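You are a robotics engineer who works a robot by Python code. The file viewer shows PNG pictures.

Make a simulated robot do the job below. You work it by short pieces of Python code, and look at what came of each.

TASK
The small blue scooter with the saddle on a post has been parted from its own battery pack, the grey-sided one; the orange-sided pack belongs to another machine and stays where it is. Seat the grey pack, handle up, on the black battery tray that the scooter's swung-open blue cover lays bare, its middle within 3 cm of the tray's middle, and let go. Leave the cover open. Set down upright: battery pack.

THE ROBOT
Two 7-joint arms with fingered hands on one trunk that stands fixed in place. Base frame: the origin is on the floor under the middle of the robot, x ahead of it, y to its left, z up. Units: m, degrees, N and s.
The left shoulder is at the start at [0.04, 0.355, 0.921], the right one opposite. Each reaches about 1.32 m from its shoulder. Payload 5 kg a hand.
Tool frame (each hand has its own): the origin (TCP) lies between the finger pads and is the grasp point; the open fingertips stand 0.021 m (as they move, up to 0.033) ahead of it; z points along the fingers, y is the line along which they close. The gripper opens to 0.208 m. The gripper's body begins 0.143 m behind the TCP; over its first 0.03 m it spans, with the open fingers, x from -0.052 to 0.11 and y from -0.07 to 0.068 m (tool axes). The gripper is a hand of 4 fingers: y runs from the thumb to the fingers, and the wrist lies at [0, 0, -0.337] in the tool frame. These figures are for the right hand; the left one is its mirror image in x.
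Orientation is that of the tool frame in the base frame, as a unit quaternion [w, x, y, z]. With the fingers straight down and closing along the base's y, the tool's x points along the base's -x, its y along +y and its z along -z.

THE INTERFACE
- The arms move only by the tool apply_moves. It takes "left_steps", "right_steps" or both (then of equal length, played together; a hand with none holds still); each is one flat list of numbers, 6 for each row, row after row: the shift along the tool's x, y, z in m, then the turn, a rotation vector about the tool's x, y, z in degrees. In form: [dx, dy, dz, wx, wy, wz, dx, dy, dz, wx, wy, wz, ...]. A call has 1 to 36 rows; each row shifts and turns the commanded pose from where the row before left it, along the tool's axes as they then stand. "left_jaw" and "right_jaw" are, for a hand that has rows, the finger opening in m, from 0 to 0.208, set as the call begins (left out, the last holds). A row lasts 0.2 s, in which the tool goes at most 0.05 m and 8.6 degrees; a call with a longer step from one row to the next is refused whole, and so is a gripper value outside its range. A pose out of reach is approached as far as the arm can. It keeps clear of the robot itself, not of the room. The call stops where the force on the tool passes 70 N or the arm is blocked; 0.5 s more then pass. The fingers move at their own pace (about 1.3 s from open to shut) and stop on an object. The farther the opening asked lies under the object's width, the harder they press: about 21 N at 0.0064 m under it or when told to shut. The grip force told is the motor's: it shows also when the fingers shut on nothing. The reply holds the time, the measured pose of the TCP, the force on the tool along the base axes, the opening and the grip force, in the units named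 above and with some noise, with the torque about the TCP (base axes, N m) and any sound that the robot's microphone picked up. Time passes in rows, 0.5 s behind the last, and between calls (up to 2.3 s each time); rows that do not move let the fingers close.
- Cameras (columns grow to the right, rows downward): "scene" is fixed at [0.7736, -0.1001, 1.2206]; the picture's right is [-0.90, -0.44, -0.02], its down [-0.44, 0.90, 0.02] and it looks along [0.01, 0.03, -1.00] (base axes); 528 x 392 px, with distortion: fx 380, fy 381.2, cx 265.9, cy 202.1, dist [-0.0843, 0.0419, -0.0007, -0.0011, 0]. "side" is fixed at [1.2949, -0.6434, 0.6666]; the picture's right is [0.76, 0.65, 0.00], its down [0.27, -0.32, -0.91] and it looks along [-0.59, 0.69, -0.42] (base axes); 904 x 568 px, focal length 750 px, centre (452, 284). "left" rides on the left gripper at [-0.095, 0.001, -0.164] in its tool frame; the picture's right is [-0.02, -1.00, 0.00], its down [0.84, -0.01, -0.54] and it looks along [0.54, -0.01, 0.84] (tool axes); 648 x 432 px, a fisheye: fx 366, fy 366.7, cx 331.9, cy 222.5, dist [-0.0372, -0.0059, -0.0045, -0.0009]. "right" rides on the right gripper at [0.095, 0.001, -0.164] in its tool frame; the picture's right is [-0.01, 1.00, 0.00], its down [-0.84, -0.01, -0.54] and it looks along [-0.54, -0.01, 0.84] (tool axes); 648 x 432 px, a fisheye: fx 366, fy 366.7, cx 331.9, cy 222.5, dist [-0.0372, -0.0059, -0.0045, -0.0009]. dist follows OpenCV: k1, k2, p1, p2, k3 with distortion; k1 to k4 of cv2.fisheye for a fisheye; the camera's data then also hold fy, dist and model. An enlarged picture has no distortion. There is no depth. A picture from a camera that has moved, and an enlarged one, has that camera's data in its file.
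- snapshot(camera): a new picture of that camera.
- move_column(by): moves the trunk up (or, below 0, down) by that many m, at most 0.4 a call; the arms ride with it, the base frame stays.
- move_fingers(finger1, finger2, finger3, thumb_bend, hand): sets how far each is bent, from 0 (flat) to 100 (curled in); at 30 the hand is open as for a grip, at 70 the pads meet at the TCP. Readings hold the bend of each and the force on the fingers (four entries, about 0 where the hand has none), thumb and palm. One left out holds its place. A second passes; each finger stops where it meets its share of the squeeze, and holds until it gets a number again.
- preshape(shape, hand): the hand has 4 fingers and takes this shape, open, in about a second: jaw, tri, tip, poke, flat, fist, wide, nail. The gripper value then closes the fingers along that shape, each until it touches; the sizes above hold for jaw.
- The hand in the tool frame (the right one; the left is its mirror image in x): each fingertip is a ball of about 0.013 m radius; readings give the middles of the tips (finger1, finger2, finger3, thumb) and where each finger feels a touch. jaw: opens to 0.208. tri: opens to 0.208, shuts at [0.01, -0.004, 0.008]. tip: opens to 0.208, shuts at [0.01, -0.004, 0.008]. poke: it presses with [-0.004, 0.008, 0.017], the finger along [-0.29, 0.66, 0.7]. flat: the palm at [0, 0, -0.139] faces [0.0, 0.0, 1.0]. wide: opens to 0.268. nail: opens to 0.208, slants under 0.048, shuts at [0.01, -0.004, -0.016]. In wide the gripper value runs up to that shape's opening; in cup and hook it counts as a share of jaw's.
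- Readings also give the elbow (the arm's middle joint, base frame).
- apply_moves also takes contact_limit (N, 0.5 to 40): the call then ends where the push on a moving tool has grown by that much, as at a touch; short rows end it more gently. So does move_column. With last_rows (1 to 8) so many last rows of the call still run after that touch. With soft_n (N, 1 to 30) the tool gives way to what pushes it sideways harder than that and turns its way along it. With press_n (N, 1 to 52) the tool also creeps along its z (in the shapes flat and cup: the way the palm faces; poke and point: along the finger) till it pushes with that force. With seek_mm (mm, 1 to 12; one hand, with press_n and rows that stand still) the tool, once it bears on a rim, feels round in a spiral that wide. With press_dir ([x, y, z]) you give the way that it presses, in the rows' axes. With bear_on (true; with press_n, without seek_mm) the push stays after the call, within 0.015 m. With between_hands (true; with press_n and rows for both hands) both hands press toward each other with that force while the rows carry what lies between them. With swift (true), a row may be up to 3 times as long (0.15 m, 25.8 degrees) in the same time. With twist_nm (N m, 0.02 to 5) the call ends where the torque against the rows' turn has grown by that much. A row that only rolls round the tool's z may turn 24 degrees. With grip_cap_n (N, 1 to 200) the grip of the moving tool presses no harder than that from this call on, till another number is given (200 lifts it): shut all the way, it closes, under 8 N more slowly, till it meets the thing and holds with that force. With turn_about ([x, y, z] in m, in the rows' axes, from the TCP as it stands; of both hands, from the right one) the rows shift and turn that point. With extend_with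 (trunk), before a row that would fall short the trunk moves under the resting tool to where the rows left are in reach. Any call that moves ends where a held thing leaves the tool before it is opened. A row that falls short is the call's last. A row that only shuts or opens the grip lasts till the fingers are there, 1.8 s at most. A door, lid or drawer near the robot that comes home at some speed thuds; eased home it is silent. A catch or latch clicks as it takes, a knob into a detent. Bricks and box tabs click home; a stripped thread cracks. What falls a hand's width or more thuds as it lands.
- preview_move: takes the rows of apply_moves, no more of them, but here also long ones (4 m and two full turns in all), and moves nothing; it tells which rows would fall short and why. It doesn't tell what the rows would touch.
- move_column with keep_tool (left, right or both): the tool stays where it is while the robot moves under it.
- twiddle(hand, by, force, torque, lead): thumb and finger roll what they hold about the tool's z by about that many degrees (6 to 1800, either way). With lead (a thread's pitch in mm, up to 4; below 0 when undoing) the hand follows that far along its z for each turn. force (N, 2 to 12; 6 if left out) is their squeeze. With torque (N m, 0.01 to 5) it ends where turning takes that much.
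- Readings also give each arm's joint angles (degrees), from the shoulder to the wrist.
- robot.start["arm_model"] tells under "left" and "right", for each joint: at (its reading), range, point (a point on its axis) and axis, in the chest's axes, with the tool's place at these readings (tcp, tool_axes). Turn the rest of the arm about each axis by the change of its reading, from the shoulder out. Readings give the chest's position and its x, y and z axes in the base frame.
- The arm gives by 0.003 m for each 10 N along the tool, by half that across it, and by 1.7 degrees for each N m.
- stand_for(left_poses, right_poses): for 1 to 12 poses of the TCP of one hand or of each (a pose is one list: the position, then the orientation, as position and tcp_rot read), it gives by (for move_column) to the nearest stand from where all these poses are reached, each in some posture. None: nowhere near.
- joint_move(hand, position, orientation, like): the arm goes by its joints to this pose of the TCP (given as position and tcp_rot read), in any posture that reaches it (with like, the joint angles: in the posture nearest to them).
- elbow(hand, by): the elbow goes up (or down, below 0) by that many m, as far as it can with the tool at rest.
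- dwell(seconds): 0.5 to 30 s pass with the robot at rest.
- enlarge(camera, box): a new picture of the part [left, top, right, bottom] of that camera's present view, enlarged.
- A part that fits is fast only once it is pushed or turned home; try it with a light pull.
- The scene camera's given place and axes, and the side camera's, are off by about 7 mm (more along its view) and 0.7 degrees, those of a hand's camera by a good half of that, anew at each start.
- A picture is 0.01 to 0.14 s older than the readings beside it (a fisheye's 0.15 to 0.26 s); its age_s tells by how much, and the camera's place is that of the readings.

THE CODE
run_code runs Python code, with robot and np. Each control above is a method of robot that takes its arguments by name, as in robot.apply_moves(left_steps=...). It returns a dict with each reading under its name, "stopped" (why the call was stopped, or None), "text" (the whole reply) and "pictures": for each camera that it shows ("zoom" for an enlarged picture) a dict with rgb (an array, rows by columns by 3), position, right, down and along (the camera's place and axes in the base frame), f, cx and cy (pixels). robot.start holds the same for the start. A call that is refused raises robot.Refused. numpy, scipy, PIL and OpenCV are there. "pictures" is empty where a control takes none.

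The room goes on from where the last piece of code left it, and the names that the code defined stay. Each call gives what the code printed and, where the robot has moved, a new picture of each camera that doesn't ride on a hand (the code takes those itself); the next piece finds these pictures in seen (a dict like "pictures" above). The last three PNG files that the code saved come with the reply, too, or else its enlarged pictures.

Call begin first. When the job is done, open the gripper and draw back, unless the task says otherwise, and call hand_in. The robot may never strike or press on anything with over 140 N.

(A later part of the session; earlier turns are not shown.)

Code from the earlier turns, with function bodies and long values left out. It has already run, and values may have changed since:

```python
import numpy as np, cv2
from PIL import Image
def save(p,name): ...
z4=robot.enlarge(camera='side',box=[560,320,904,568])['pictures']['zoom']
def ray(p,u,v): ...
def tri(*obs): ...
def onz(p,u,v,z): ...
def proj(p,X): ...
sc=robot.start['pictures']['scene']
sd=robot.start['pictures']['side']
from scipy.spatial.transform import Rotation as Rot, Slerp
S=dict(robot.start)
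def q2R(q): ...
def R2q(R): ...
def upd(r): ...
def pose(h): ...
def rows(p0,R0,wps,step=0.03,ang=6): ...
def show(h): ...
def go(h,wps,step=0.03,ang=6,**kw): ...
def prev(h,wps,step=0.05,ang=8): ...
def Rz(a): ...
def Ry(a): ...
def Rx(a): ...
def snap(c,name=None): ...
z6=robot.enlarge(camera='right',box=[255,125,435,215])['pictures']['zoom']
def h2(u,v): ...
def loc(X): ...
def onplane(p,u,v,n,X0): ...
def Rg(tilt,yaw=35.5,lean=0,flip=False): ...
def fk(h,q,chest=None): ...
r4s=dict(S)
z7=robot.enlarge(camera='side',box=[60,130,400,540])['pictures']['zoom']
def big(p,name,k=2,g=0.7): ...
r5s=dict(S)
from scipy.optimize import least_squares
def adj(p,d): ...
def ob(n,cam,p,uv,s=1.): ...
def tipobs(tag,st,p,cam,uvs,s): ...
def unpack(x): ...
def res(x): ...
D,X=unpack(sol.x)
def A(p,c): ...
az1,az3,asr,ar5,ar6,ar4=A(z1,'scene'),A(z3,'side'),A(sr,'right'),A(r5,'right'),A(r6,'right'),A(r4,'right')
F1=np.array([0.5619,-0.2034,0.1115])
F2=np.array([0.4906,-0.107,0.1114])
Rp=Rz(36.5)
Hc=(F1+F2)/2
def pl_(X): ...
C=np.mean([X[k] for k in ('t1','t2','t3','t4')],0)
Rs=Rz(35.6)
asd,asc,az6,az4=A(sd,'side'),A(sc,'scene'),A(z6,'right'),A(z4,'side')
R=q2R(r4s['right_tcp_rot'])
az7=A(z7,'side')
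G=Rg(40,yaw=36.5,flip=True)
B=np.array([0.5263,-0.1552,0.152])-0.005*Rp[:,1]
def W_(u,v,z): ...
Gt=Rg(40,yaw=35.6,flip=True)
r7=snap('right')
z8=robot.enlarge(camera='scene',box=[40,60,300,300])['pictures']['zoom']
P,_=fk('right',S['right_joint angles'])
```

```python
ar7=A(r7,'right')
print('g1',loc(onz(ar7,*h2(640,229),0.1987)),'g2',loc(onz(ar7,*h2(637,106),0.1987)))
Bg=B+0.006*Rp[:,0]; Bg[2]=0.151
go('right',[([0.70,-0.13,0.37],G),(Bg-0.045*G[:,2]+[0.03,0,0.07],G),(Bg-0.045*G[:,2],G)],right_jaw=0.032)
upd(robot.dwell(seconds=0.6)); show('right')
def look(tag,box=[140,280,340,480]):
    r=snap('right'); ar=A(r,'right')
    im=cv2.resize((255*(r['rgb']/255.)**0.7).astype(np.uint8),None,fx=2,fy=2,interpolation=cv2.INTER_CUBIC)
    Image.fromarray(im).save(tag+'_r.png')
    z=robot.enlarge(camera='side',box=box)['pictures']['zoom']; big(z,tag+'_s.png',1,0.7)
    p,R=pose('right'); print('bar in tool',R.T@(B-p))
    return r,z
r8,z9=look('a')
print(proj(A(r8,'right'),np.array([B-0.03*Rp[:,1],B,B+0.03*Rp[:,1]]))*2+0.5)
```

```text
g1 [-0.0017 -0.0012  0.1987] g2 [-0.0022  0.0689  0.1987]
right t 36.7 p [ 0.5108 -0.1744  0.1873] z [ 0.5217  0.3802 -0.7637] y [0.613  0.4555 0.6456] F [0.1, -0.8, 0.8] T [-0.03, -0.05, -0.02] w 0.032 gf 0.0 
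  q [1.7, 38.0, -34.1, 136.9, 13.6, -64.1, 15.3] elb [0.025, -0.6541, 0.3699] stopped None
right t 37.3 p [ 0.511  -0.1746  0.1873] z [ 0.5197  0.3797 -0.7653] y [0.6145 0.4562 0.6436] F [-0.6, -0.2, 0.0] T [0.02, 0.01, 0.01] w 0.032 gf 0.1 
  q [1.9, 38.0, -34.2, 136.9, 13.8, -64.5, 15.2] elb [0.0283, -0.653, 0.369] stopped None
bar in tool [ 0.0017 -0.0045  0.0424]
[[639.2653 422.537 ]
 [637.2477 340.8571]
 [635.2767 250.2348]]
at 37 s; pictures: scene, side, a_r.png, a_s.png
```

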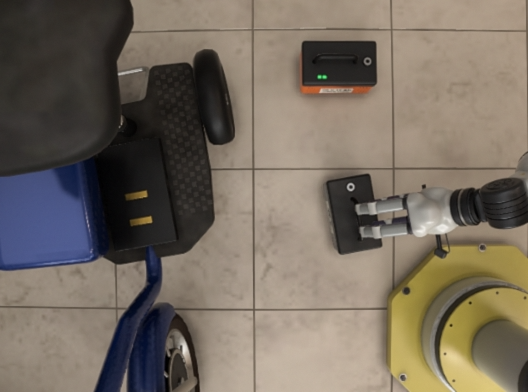

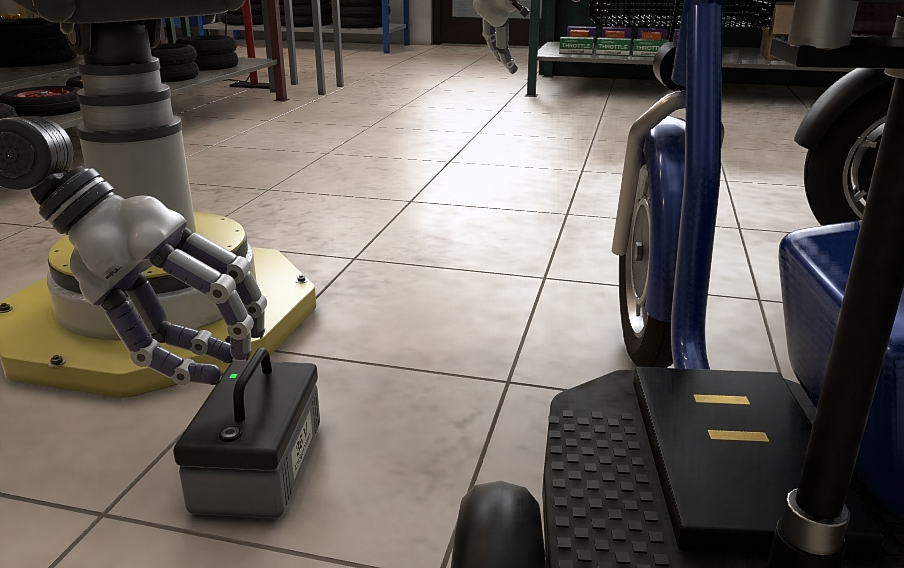

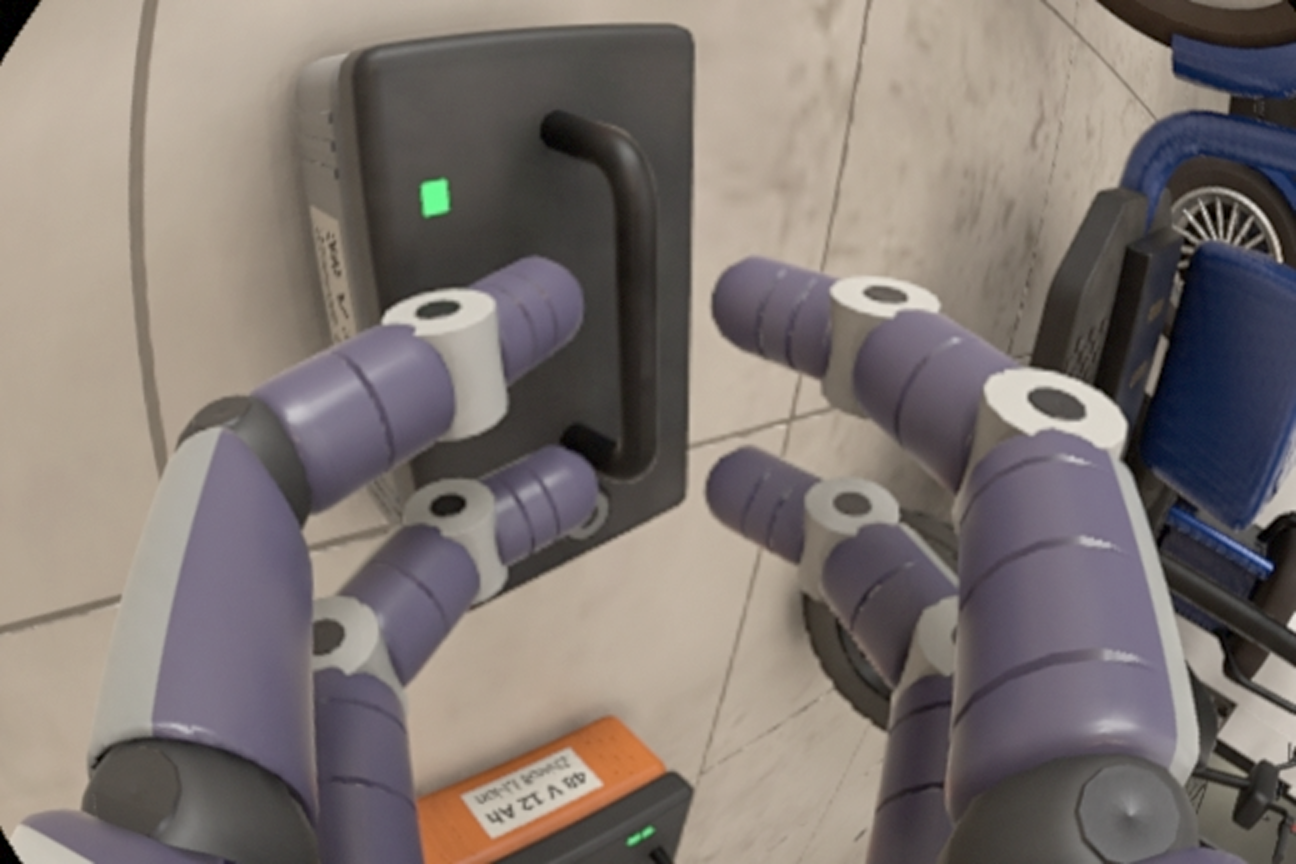

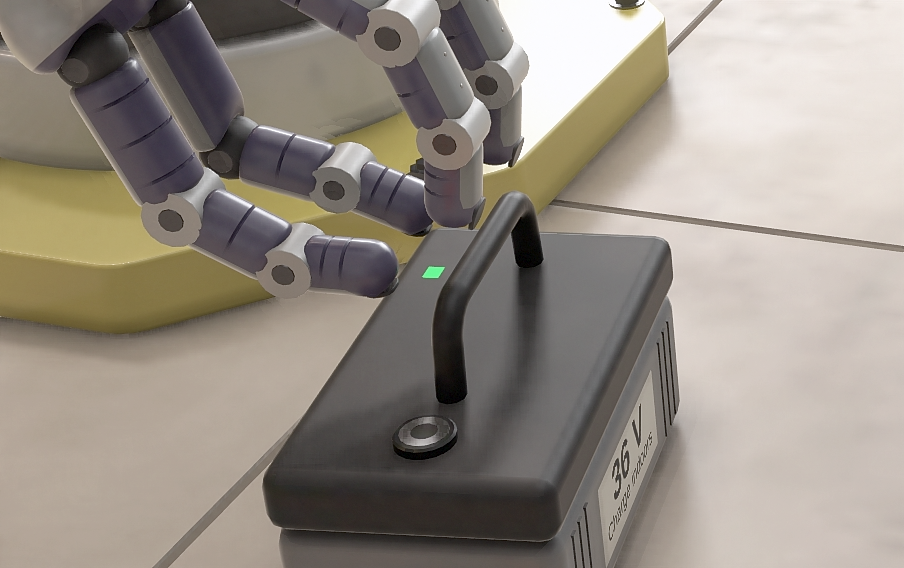

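```python
go('right',[(Bg+0.001*G[:,0],G)],step=0.008,contact_limit=5)
upd(robot.dwell(seconds=0.6)); show('right'); print(S['right_finger forces'],S['right_fingertips'])
r9,z10=look('a')
```

```text
right t 39.5 p [ 0.532  -0.1533  0.1514] z [ 0.5184  0.3839 -0.7641] y [0.6161 0.4519 0.6451] F [0.0, 0.3, -0.6] T [0.0, 0.0, -0.03] w 0.032 gf 0.0 
  q [4.0, 34.7, -36.1, 131.0, 13.1, -62.0, 13.9] elb [0.04, -0.6273, 0.3524] stopped None
right t 40.1 p [ 0.5321 -0.1533  0.1514] z [ 0.5184  0.3839 -0.7641] y [0.6161 0.4519 0.6451] F [0.6, 0.3, -0.4] T [-0.01, 0.01, 0.03] w 0.032 gf 0.1 
  q [4.0, 34.7, -36.1, 131.0, 13.1, -62.0, 13.9] elb [0.04, -0.6273, 0.3524] stopped None
[0.1, 0.0, 0.1, 0.0, 0.1, 0.0] [[0.0299, 0.029, 0.0084], [-0.0292, 0.0284, 0.0078], [-0.0293, -0.0285, 0.0077], [0.0293, -0.0295, 0.0091]]
bar in tool [-0.0031 -0.004  -0.0042]
at 40 s; pictures: scene, side, a_r.png, a_s.png
```

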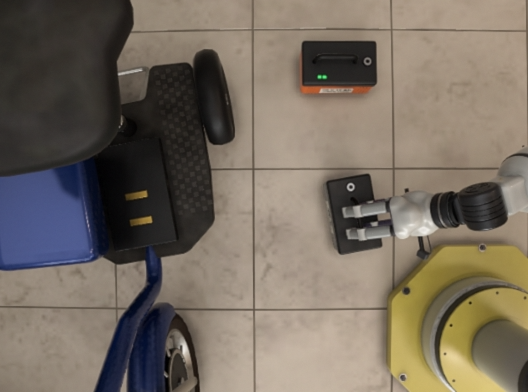

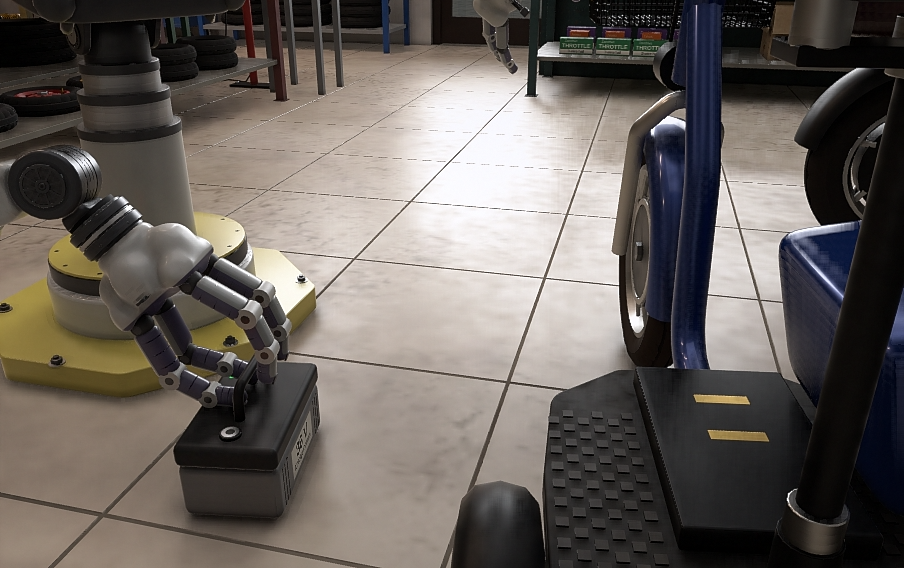

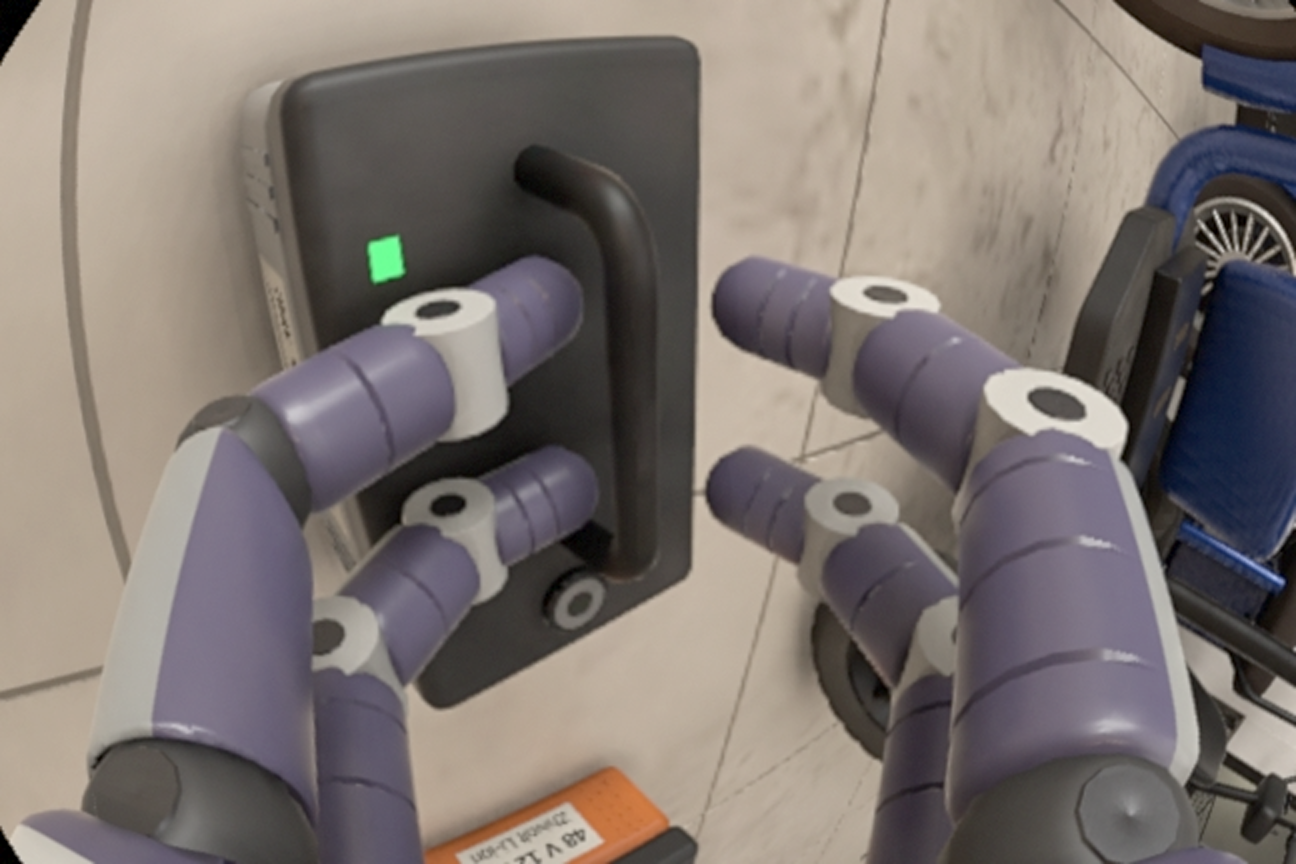

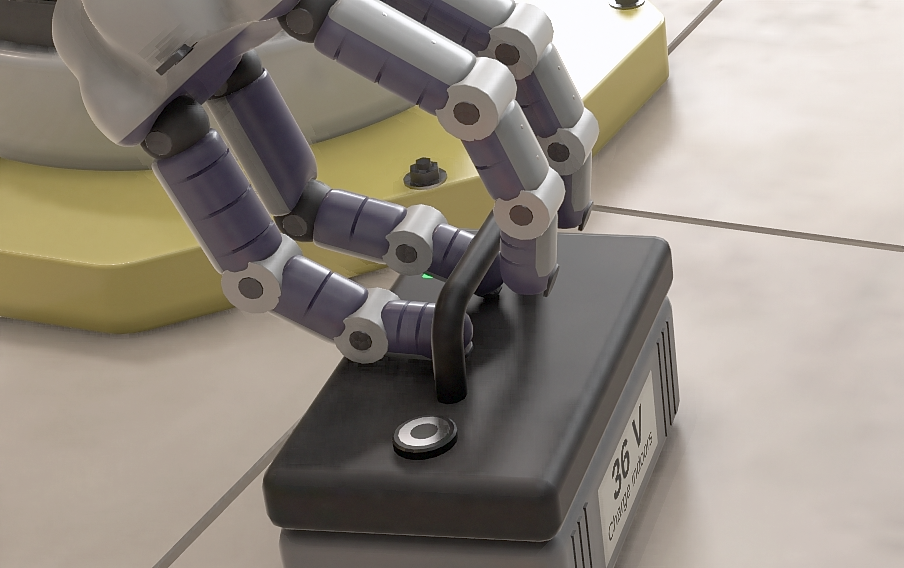

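```python
r=upd(robot.apply_moves(right_steps=[0,0,0,0,0,0,-0.0015,-0.001,0.0015,0,0,0,-0.0015,-0.001,0.0015,0,0,0,0,0,0,0,0,0],right_jaw=0.016)); show('right'); print(S['right_finger forces'])
r=upd(robot.apply_moves(right_steps=[0,-0.001,0.001,0,0,0]+[0]*6*4,right_jaw=0.0)); show('right'); print(S['right_finger forces'],S['right_fingertips'],S['right_bend'])
print(r['text'])
r9,z10=look('a')
```

```text
right t 41.5 p [ 0.536  -0.1572  0.1468] z [ 0.5169  0.3849 -0.7646] y [0.6169 0.4518 0.6445] F [0.1, 0.0, -0.6] T [0.0, -0.03, -0.01] w 0.015 gf 0.1 
  q [4.1, 34.9, -36.0, 130.4, 13.5, -61.3, 13.8] elb [0.0447, -0.6274, 0.3551] stopped None
[0.0, 0.0, 0.1, 0.0, 0.1, 0.0]
right t 43.0 p [ 0.5352 -0.1568  0.1418] z [ 0.5123  0.3892 -0.7655] y [0.6184 0.4513 0.6433] F [0.0, 0.6, -5.0] T [0.27, 0.17, 0.04] w 0.0001 gf 21.2 
  q [4.1, 34.9, -36.1, 129.8, 13.9, -60.7, 13.6] elb [0.0447, -0.6274, 0.3551] stopped None
[0.0, 0.0, 20.5, 0.1, 0.0, 0.0] [[0.0291, 0.0073, 0.0061], [-0.0284, 0.0049, 0.0043], [-0.0296, -0.0039, 0.0056], [0.0287, -0.0091, 0.0085]] [72.0, 73.0, 73.0, 70.0]
time: 43.0
left_position: [0.1502, 1.0495, 0.4856]
left_tcp_rot: [-0.129, 0.223, 0.836, 0.485]
left_force: [0.3, 0.1, -0.1]
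left_mean force: [-0.06, 0.05, -0.01]
left_ft_torque: [-0.01, 0.0, 0.02]
left_gripper_width: 0.2079
left_gripper_force: 0.1
left_shape: jaw
left_bend: [30.0, 30.0, 30.0, 30.0]
left_finger forces: [0.0, 0.1, 0.0, 0.0, 0.1, 0.0]
left_fingertips: [[-0.0294, 0.1168, 0.0087], [0.0286, 0.1165, 0.0079], [0.0291, -0.1181, 0.0085], [-0.0292, -0.1163, 0.0075]]
left_joint angles: [40.1, 133.2, -88.9, 137.1, 15.5, -67.8, 119.4]
left_elbow: [-0.0713, 0.7514, 1.0721]
right_position: [0.5352, -0.1568, 0.1418]
right_tcp_rot: [0.15, 0.424, 0.839, 0.308]
right_force: [0.0, 0.6, -5.0]
right_mean force: [0.63, 0.4, -1.83]
right_ft_torque: [0.27, 0.17, 0.04]
right_gripper_width: 0.0001
right_gripper_force: 21.2
right_shape: jaw
right_bend: [72.0, 73.0, 73.0, 70.0]
right_finger forces: [0.0, 0.0, 20.5, 0.1, 0.0, 0.0]
right_fingertips: [[0.0291, 0.0073, 0.0061], [-0.0284, 0.0049, 0.0043], [-0.0296, -0.0039, 0.0056], [0.0287, -0.0091, 0.0085]]
right_touch: [-, -, [-0.0294, -0.0025, 0.0035], -]
right_joint angles: [4.1, 34.9, -36.1, 129.8, 13.9, -60.7, 13.6]
right_elbow: [0.0447, -0.6274, 0.3551]
right joints allow a turn about the tool's z of: [140.0, -280.0]
trunk travel left (down, up): [-0.165, 0.456]
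chest position: [0.0548, 0.0002, 0.7869]
chest axes: [[0.9762, 0.0, -0.217], [0.0, 1.0, 0.0001], [0.217, -0.0001, 0.9762]]
bar in tool [ 0.0017  0.0018 -0.0118]
at 43 s; pictures: scene, side, a_r.png, a_s.png
```

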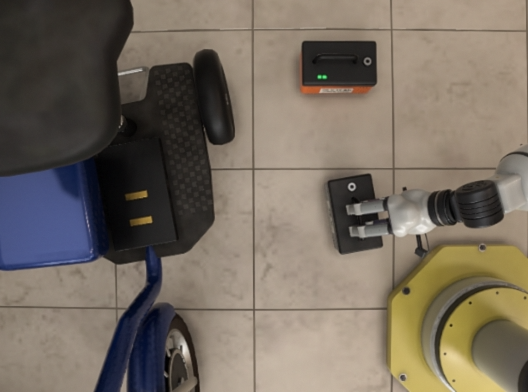

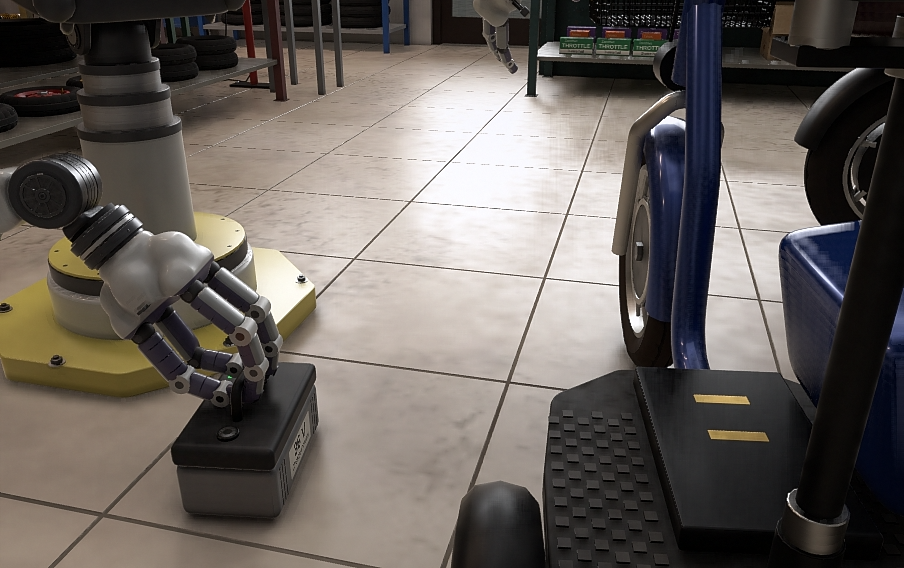

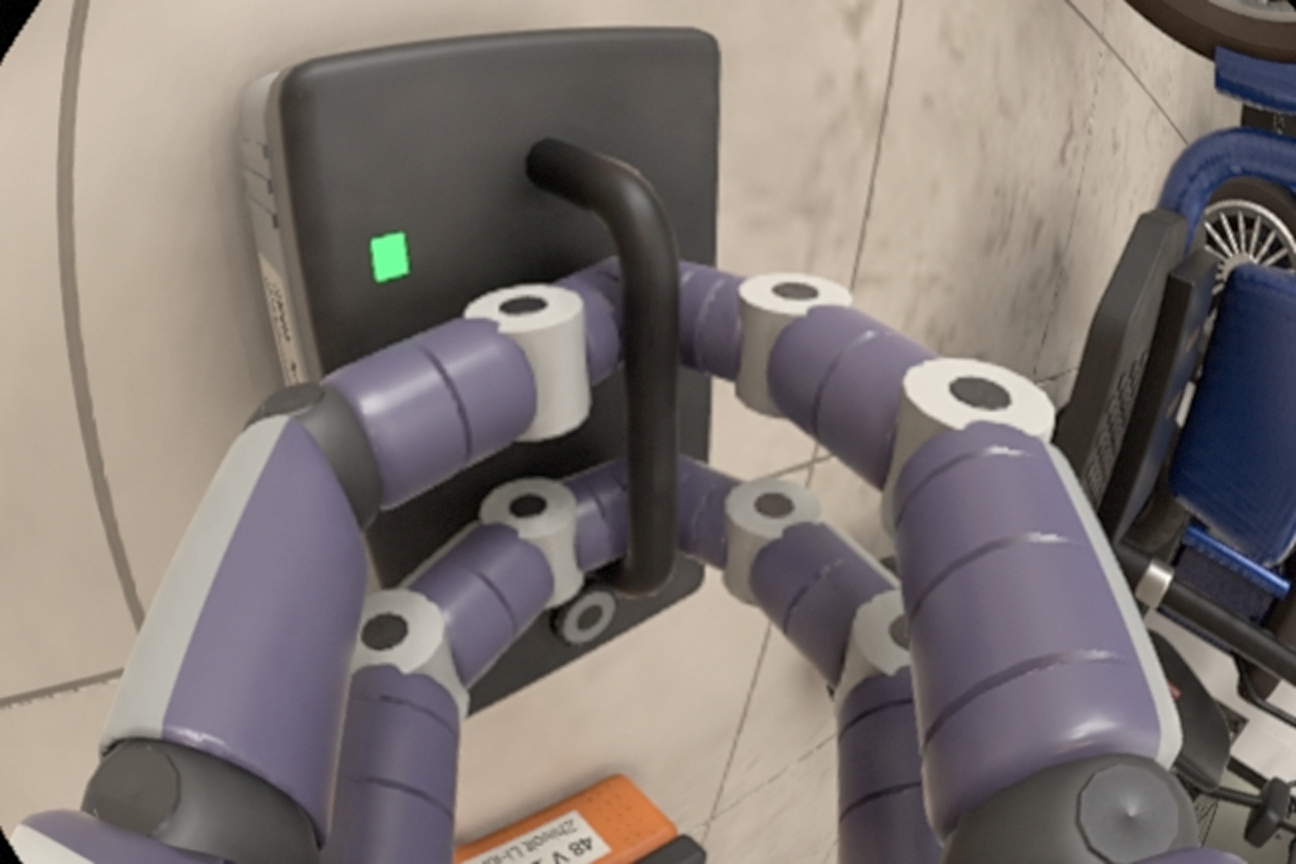

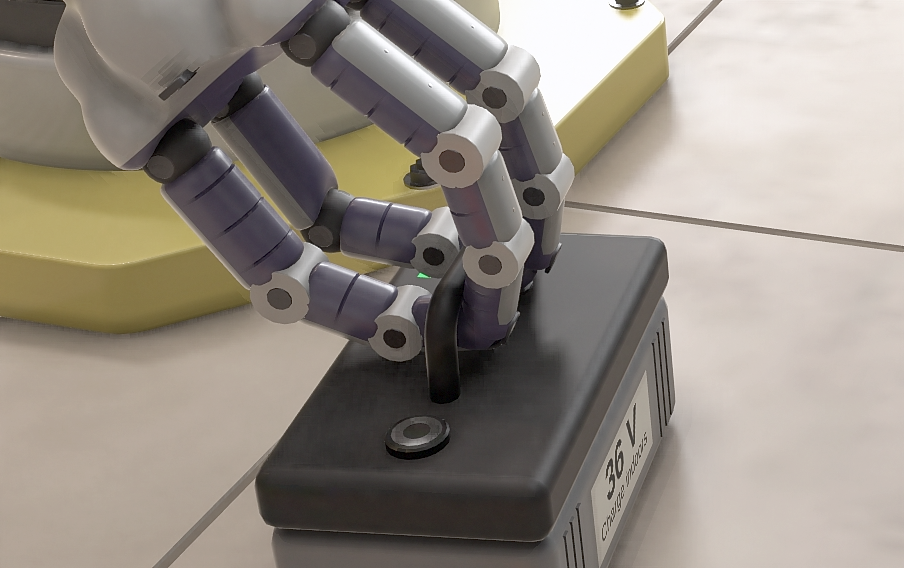

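```python
def rel(h,d,n=1,hold=0,**kw):
    p,R=pose(h); st=([float(x) for x in R.T@np.array(d,float)/n]+[0,0,0])*n+[0]*6*hold
    r=upd(robot.apply_moves(**{h+'_steps':st},**kw)); show(h); print('  mean',r.get(h+'_mean force'),'ff',S[h+'_finger forces'],'tips',S[h+'_fingertips'],r.get(h+'_touch')); 
    for l in r['text'].split('\n'):
        if 'sound' in l or 'hear' in l: print(l)
    return r
rel('right',[0,0,0.012],4,3)
rel('right',[0,0,0.016],4,3)
r9,z10=look('a',[120,300,360,540])
```

```text
right t 44.8 p [ 0.5346 -0.1563  0.1581] z [ 0.5159  0.3823 -0.7666] y [0.6148 0.458  0.6421] F [0.8, -0.5, -22.3] T [0.22, -0.15, -0.02] w 0.0001 gf 20.9 
  q [4.4, 35.0, -35.9, 131.7, 13.6, -62.8, 13.9] elb [0.0427, -0.6313, 0.3532] stopped None
  mean [-0.18, -0.36, -22.85] ff [0.0, 0.0, 0.0, 0.0, 0.0, 0.0] tips [[0.029, 0.0065, 0.0056], [-0.0297, 0.0057, 0.0058], [-0.028, -0.0127, 0.0089], [0.0298, -0.01, 0.009]] None
right t 46.3 p [ 0.5352 -0.1564  0.1735] z [ 0.5128  0.3854 -0.7672] y [0.619  0.4532 0.6414] F [-0.4, 0.3, -23.3] T [0.28, -0.18, 0.01] w 0.0001 gf 21.5 
  q [5.1, 35.2, -35.5, 133.3, 14.7, -64.8, 14.2] elb [0.0513, -0.6328, 0.3523] stopped None
  mean [-0.18, -0.17, -22.93] ff [0.0, 0.1, 0.0, 0.1, 0.0, 0.1] tips [[0.029, 0.0065, 0.0056], [-0.0297, 0.0057, 0.0058], [-0.0289, -0.0139, 0.0108], [0.0298, -0.01, 0.009]] None
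bar in tool [ 0.0011 -0.0187  0.0124]
at 46 s; pictures: scene, side, a_r.png, a_s.png
```

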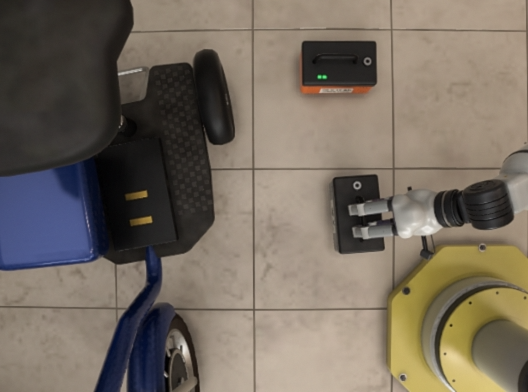

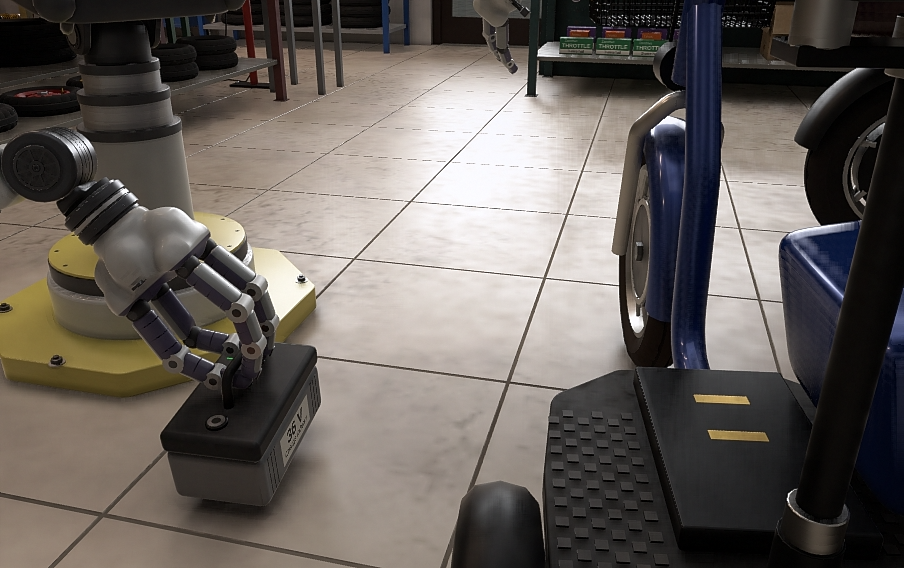

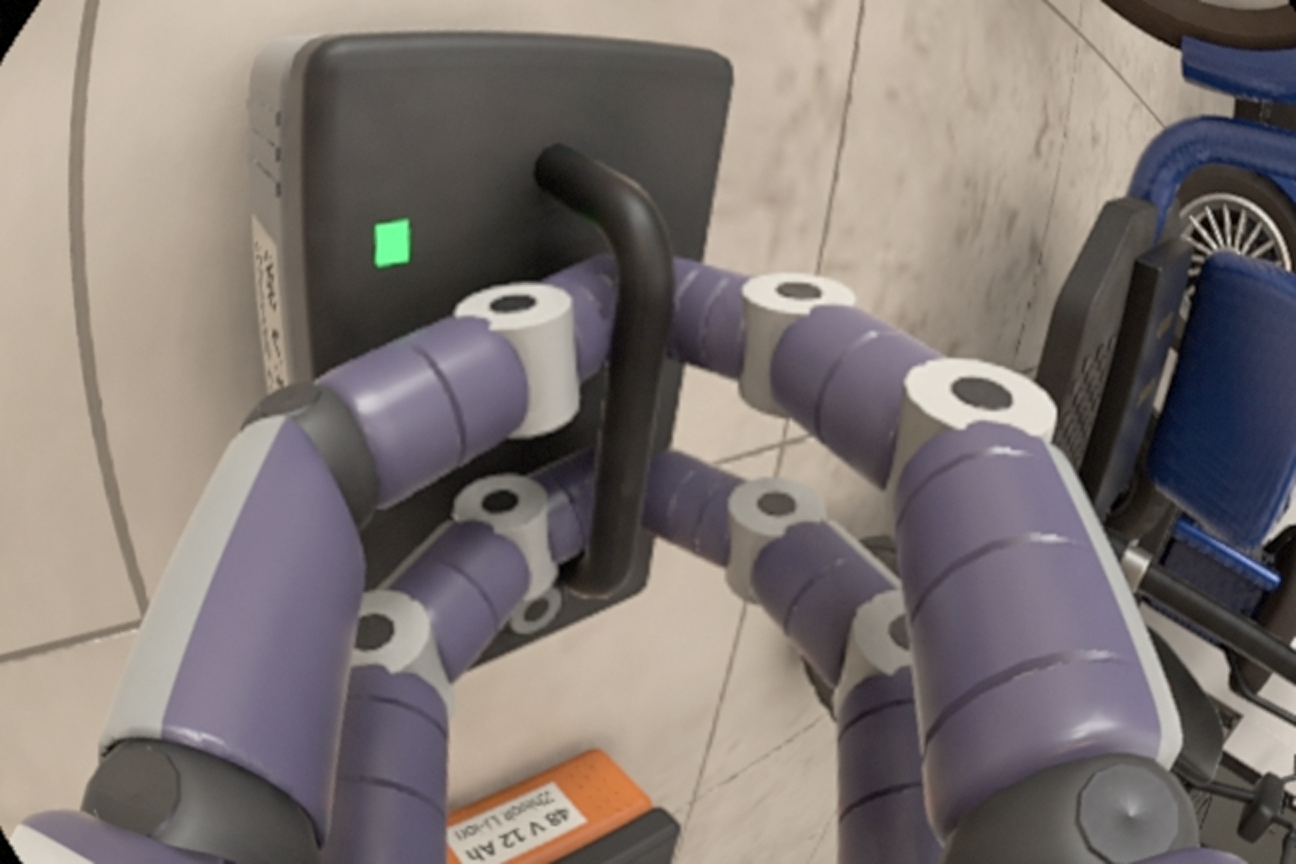

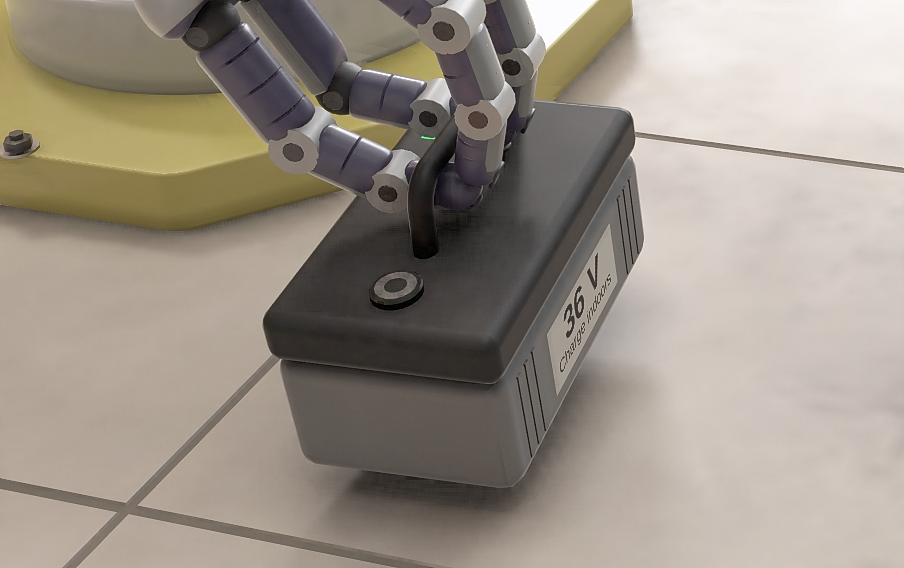

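```python
for i in range(4):
    r=upd(robot.dwell(seconds=1.5)); print(S['time'],r.get('right_mean force'),S['right_ft_torque'],S['right_fingertips'],S['right_bend'],S['right_finger forces'],S['right_gripper_width'])
r9,z10=look('a',[120,300,360,540])
```

```text
47.8 [-0.14, -0.04, -23.36] [0.26, -0.09, -0.03] [[0.029, 0.0065, 0.0056], [-0.0297, 0.0057, 0.0058], [-0.0289, -0.0139, 0.0108], [0.0298, -0.01, 0.009]] [72.0, 72.0, 69.0, 70.0] [0.0, 0.0, 0.0, 0.0, 0.0, 0.0] 0.0001
49.3 [0.16, 0.19, -23.69] [0.27, -0.15, 0.02] [[0.029, 0.0065, 0.0056], [-0.0297, 0.0057, 0.0058], [-0.0289, -0.0139, 0.0108], [0.0298, -0.01, 0.009]] [72.0, 72.0, 69.0, 70.0] [0.1, 0.0, 0.0, 0.0, 0.0, 0.0] 0.0001
50.8 [-0.2, 0.21, -23.46] [0.23, -0.16, 0.01] [[0.029, 0.0065, 0.0056], [-0.0297, 0.0057, 0.0058], [-0.0289, -0.0139, 0.0108], [0.0298, -0.01, 0.009]] [72.0, 72.0, 69.0, 70.0] [0.1, 0.0, 0.1, 0.0, 0.1, 0.1] 0.0001
52.3 [0.06, -0.15, -23.54] [0.29, -0.15, 0.03] [[0.029, 0.0065, 0.0056], [-0.0297, 0.0057, 0.0058], [-0.0289, -0.0139, 0.0108], [0.0298, -0.01, 0.009]] [72.0, 72.0, 69.0, 70.0] [0.1, 0.1, 0.0, 0.1, 0.0, 0.0] 0.0001
bar in tool [ 0.001  -0.0187  0.0122]
at 52 s; pictures: scene, side, a_r.png, a_s.png
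```

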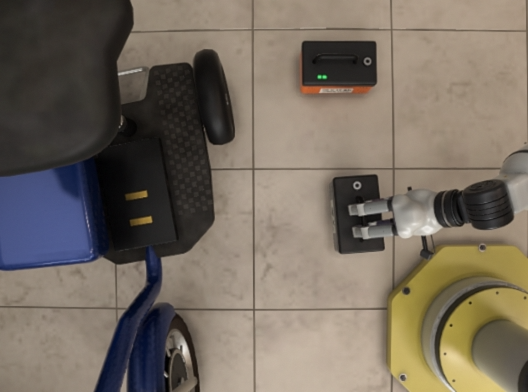

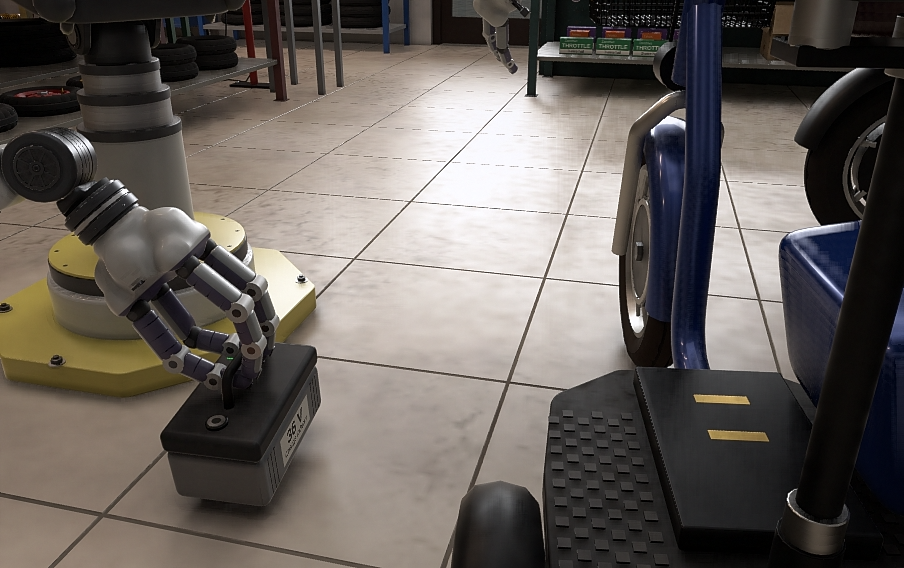

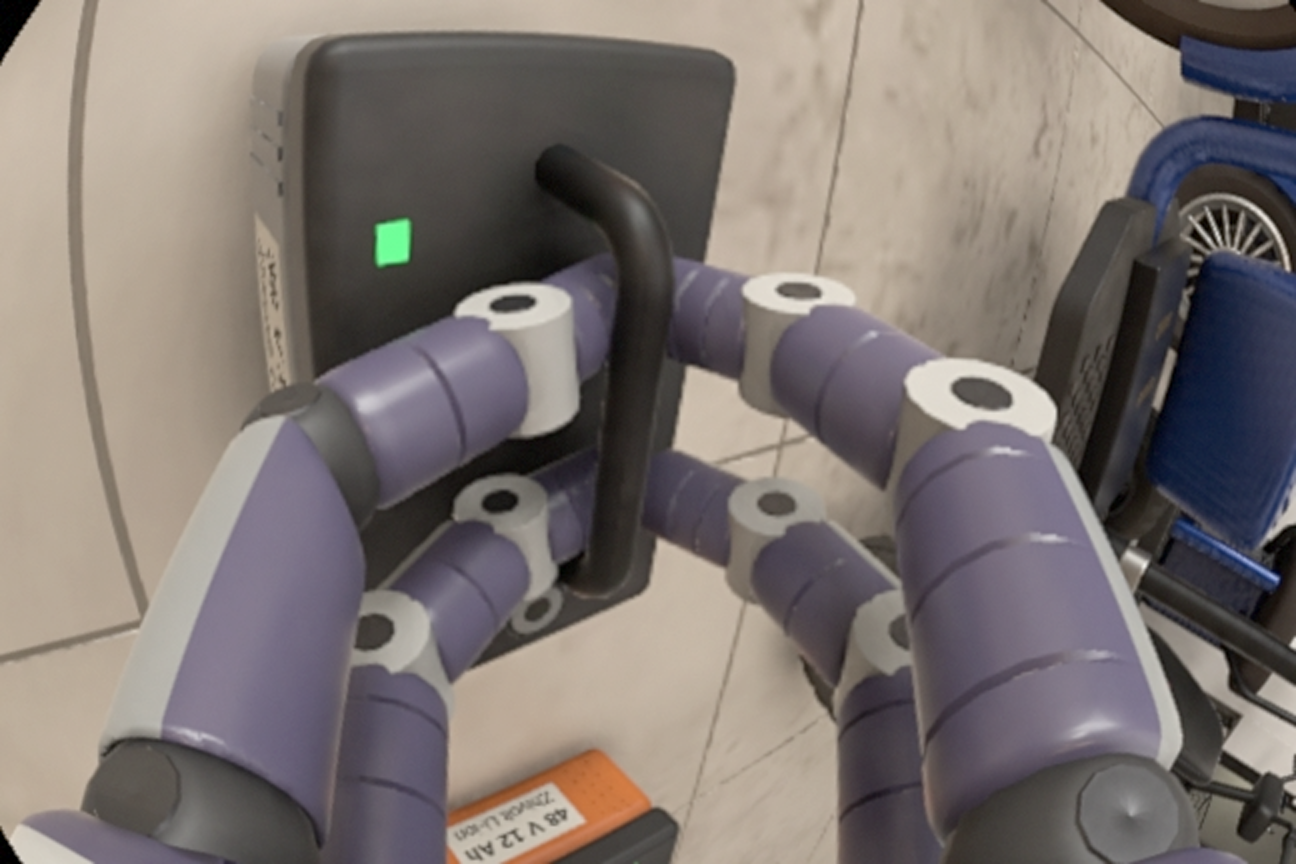

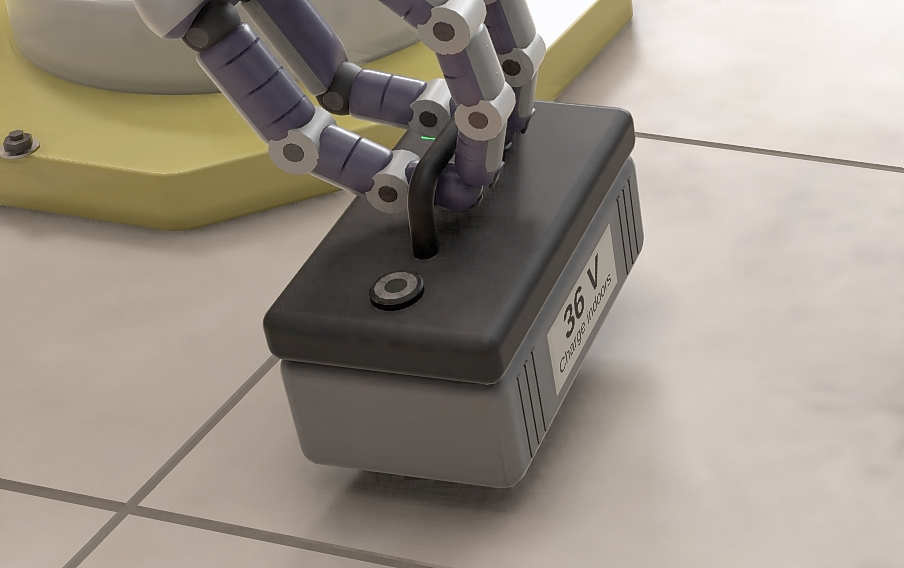

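```python
P0=np.array([0.5341,-0.166,0.0])
MOD={k:Rp.T@(np.array(v)-P0) for k,v in dict(led=X['led'],lock=X['lock'],f1=F1,f2=F2,c1=[0.65,-0.2159,0.108],c2=[0.5472,-0.2903,0.108],c3=[0.4177,-0.1159,0.107],c4=[0.5216,-0.0418,0.107]).items()}
print(MOD)
def fitpack(obs,p0,yaw0=36.5):
    def f(x):
        R=Rz(x[5])@Ry(x[4])@Rx(x[3]); return np.concatenate([(proj(p,x[:3]+R@MOD[k])[0]-np.array(uv))/s for k,p,uv,s in obs])
    s=least_squares(f,np.r_[p0,0,0,yaw0],x_scale=[.01,.01,.01,1,1,1]); print('fit',s.x,'res',f(s.x).round(1))
    return s.x[:3],Rz(s.x[5])@Ry(s.x[4])@Rx(s.x[3])
a,b=A(r9,'right'),A(z10,'side')
pp,RR=fitpack([('led',a,h2(392,242),1),('lock',a,h2(535,610),1.5),('f2',a,h2(553,168),2),('c4',a,h2(733,52),3),('c3',a,h2(308,36),3),('lock',b,(397,285),2),('f1',b,(426,252),2),('c1',b,(502,345),5),('c2',b,(265,315),5),('c4',b,(632,110),5)],P0)
p,R=pose('right'); pin=R.T@(pp-p); Rin=R.T@RR
box=np.array([[x,y,z] for x in(-.064,.064) for y in (-.109,.109) for z in (0,.111)])
print(pp+box@RR.T)
```

```text
{'led': array([-0.0449,  0.0583,  0.1115]), 'lock': array([-0.0011, -0.0817,  0.115 ]), 'f1': array([ 0.0001, -0.0466,  0.1115]), 'f2': array([0.0001, 0.0733, 0.1114]), 'c1': array([ 0.0635, -0.1091,  0.108 ]), 'c2': array([-0.0634, -0.1077,  0.108 ]), 'c3': array([-0.0638,  0.1095,  0.107 ]), 'c4': array([0.0638, 0.1073, 0.107 ])}
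fit [ 0.5221 -0.1645  0.0247  5.0534  0.9176 31.115 ] res [-0.4  0.3  1.2 -0.3  0.3 -1.1 -0.1 -0.   0.5 -0.3 -0.5  1.   0.3 -0.6
 -1.6  0.  -0.2  0.4 -0.6  0.3]
[[ 0.5233 -0.2906  0.0161]
 [ 0.5298 -0.298   0.1267]
 [ 0.4113 -0.1045  0.0353]
 [ 0.4179 -0.1119  0.1459]
 [ 0.6328 -0.2244  0.0141]
 [ 0.6394 -0.2319  0.1246]
 [ 0.5209 -0.0383  0.0333]
 [ 0.5274 -0.0458  0.1438]]
at 52 s; pictures: none, as the robot has not moved
```

```python
def smooth(h,wps,R1,n=36,**kw):
    p0,R0=pose(h); P=np.array([p0]+[np.array(w,float) for w in wps])
    d=np.r_[0,np.cumsum(np.linalg.norm(np.diff(P,axis=0),axis=1))]
    t=np.linspace(0,1,n+1); s=(1-np.cos(np.pi*t))/2
    Q=np.stack([np.interp(s*d[-1],d,P[:,i]) for i in range(3)],1)
    for _ in range(2): Q[1:-1]=(Q[:-2]+2*Q[1:-1]+Q[2:])/4
    rv=Rot.from_matrix(R0.T@R1).as_rotvec(); st=[]
    for i in range(n):
        R=R0@Rot.from_rotvec(rv*s[i]).as_matrix()
        st+=list(R.T@(Q[i+1]-Q[i]))+list(np.degrees(rv*(s[i+1]-s[i])))
    st=[float(x) for x in st]
    t=robot.preview_move(**{h+'_steps':st})['text']
    if not t.startswith('every'): print(t); return None
    r=upd(robot.apply_moves(**{h+'_steps':st},**kw)); show(h); print('  tips',S[h+'_fingertips'])
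    for l in r['text'].split('\n'):
        if 'sound' in l or 'hear' in l: print(l)
    return r
p,R=pose('right')
R1=Rz(4.5)@R
smooth('right',[p+[0.01,0.005,0.05],[0.62,-0.11,0.33],[0.70,-0.08,0.39]],R1)
upd(robot.dwell(seconds=1)); print(S['right_mean force'],S['right_fingertips'])
r9,z10=look('a',[240,120,600,400])
```

```text
right t 60.5 p [ 0.6983 -0.0798  0.3899] z [ 0.4783  0.4251 -0.7684] y [0.5802 0.5038 0.6399] F [-1.0, -0.1, -22.8] T [0.28, -0.17, -0.03] w 0.0001 gf 21.0 
  q [38.5, 21.5, -34.1, 127.7, 33.3, -92.1, 12.2] elb [0.3131, -0.524, 0.3631] stopped None
  tips [[0.0286, 0.0059, 0.0066], [-0.0286, 0.0043, 0.0061], [-0.0289, -0.0139, 0.0108], [0.0298, -0.01, 0.009]]
[-0.03, 0.07, -23.59] [[0.0286, 0.0059, 0.0066], [-0.0286, 0.0043, 0.0061], [-0.0289, -0.0139, 0.0108], [0.0298, -0.01, 0.009]]
bar in tool [ 0.0509 -0.2906  0.0689]
at 62 s; pictures: scene, side, a_r.png, a_s.png
```

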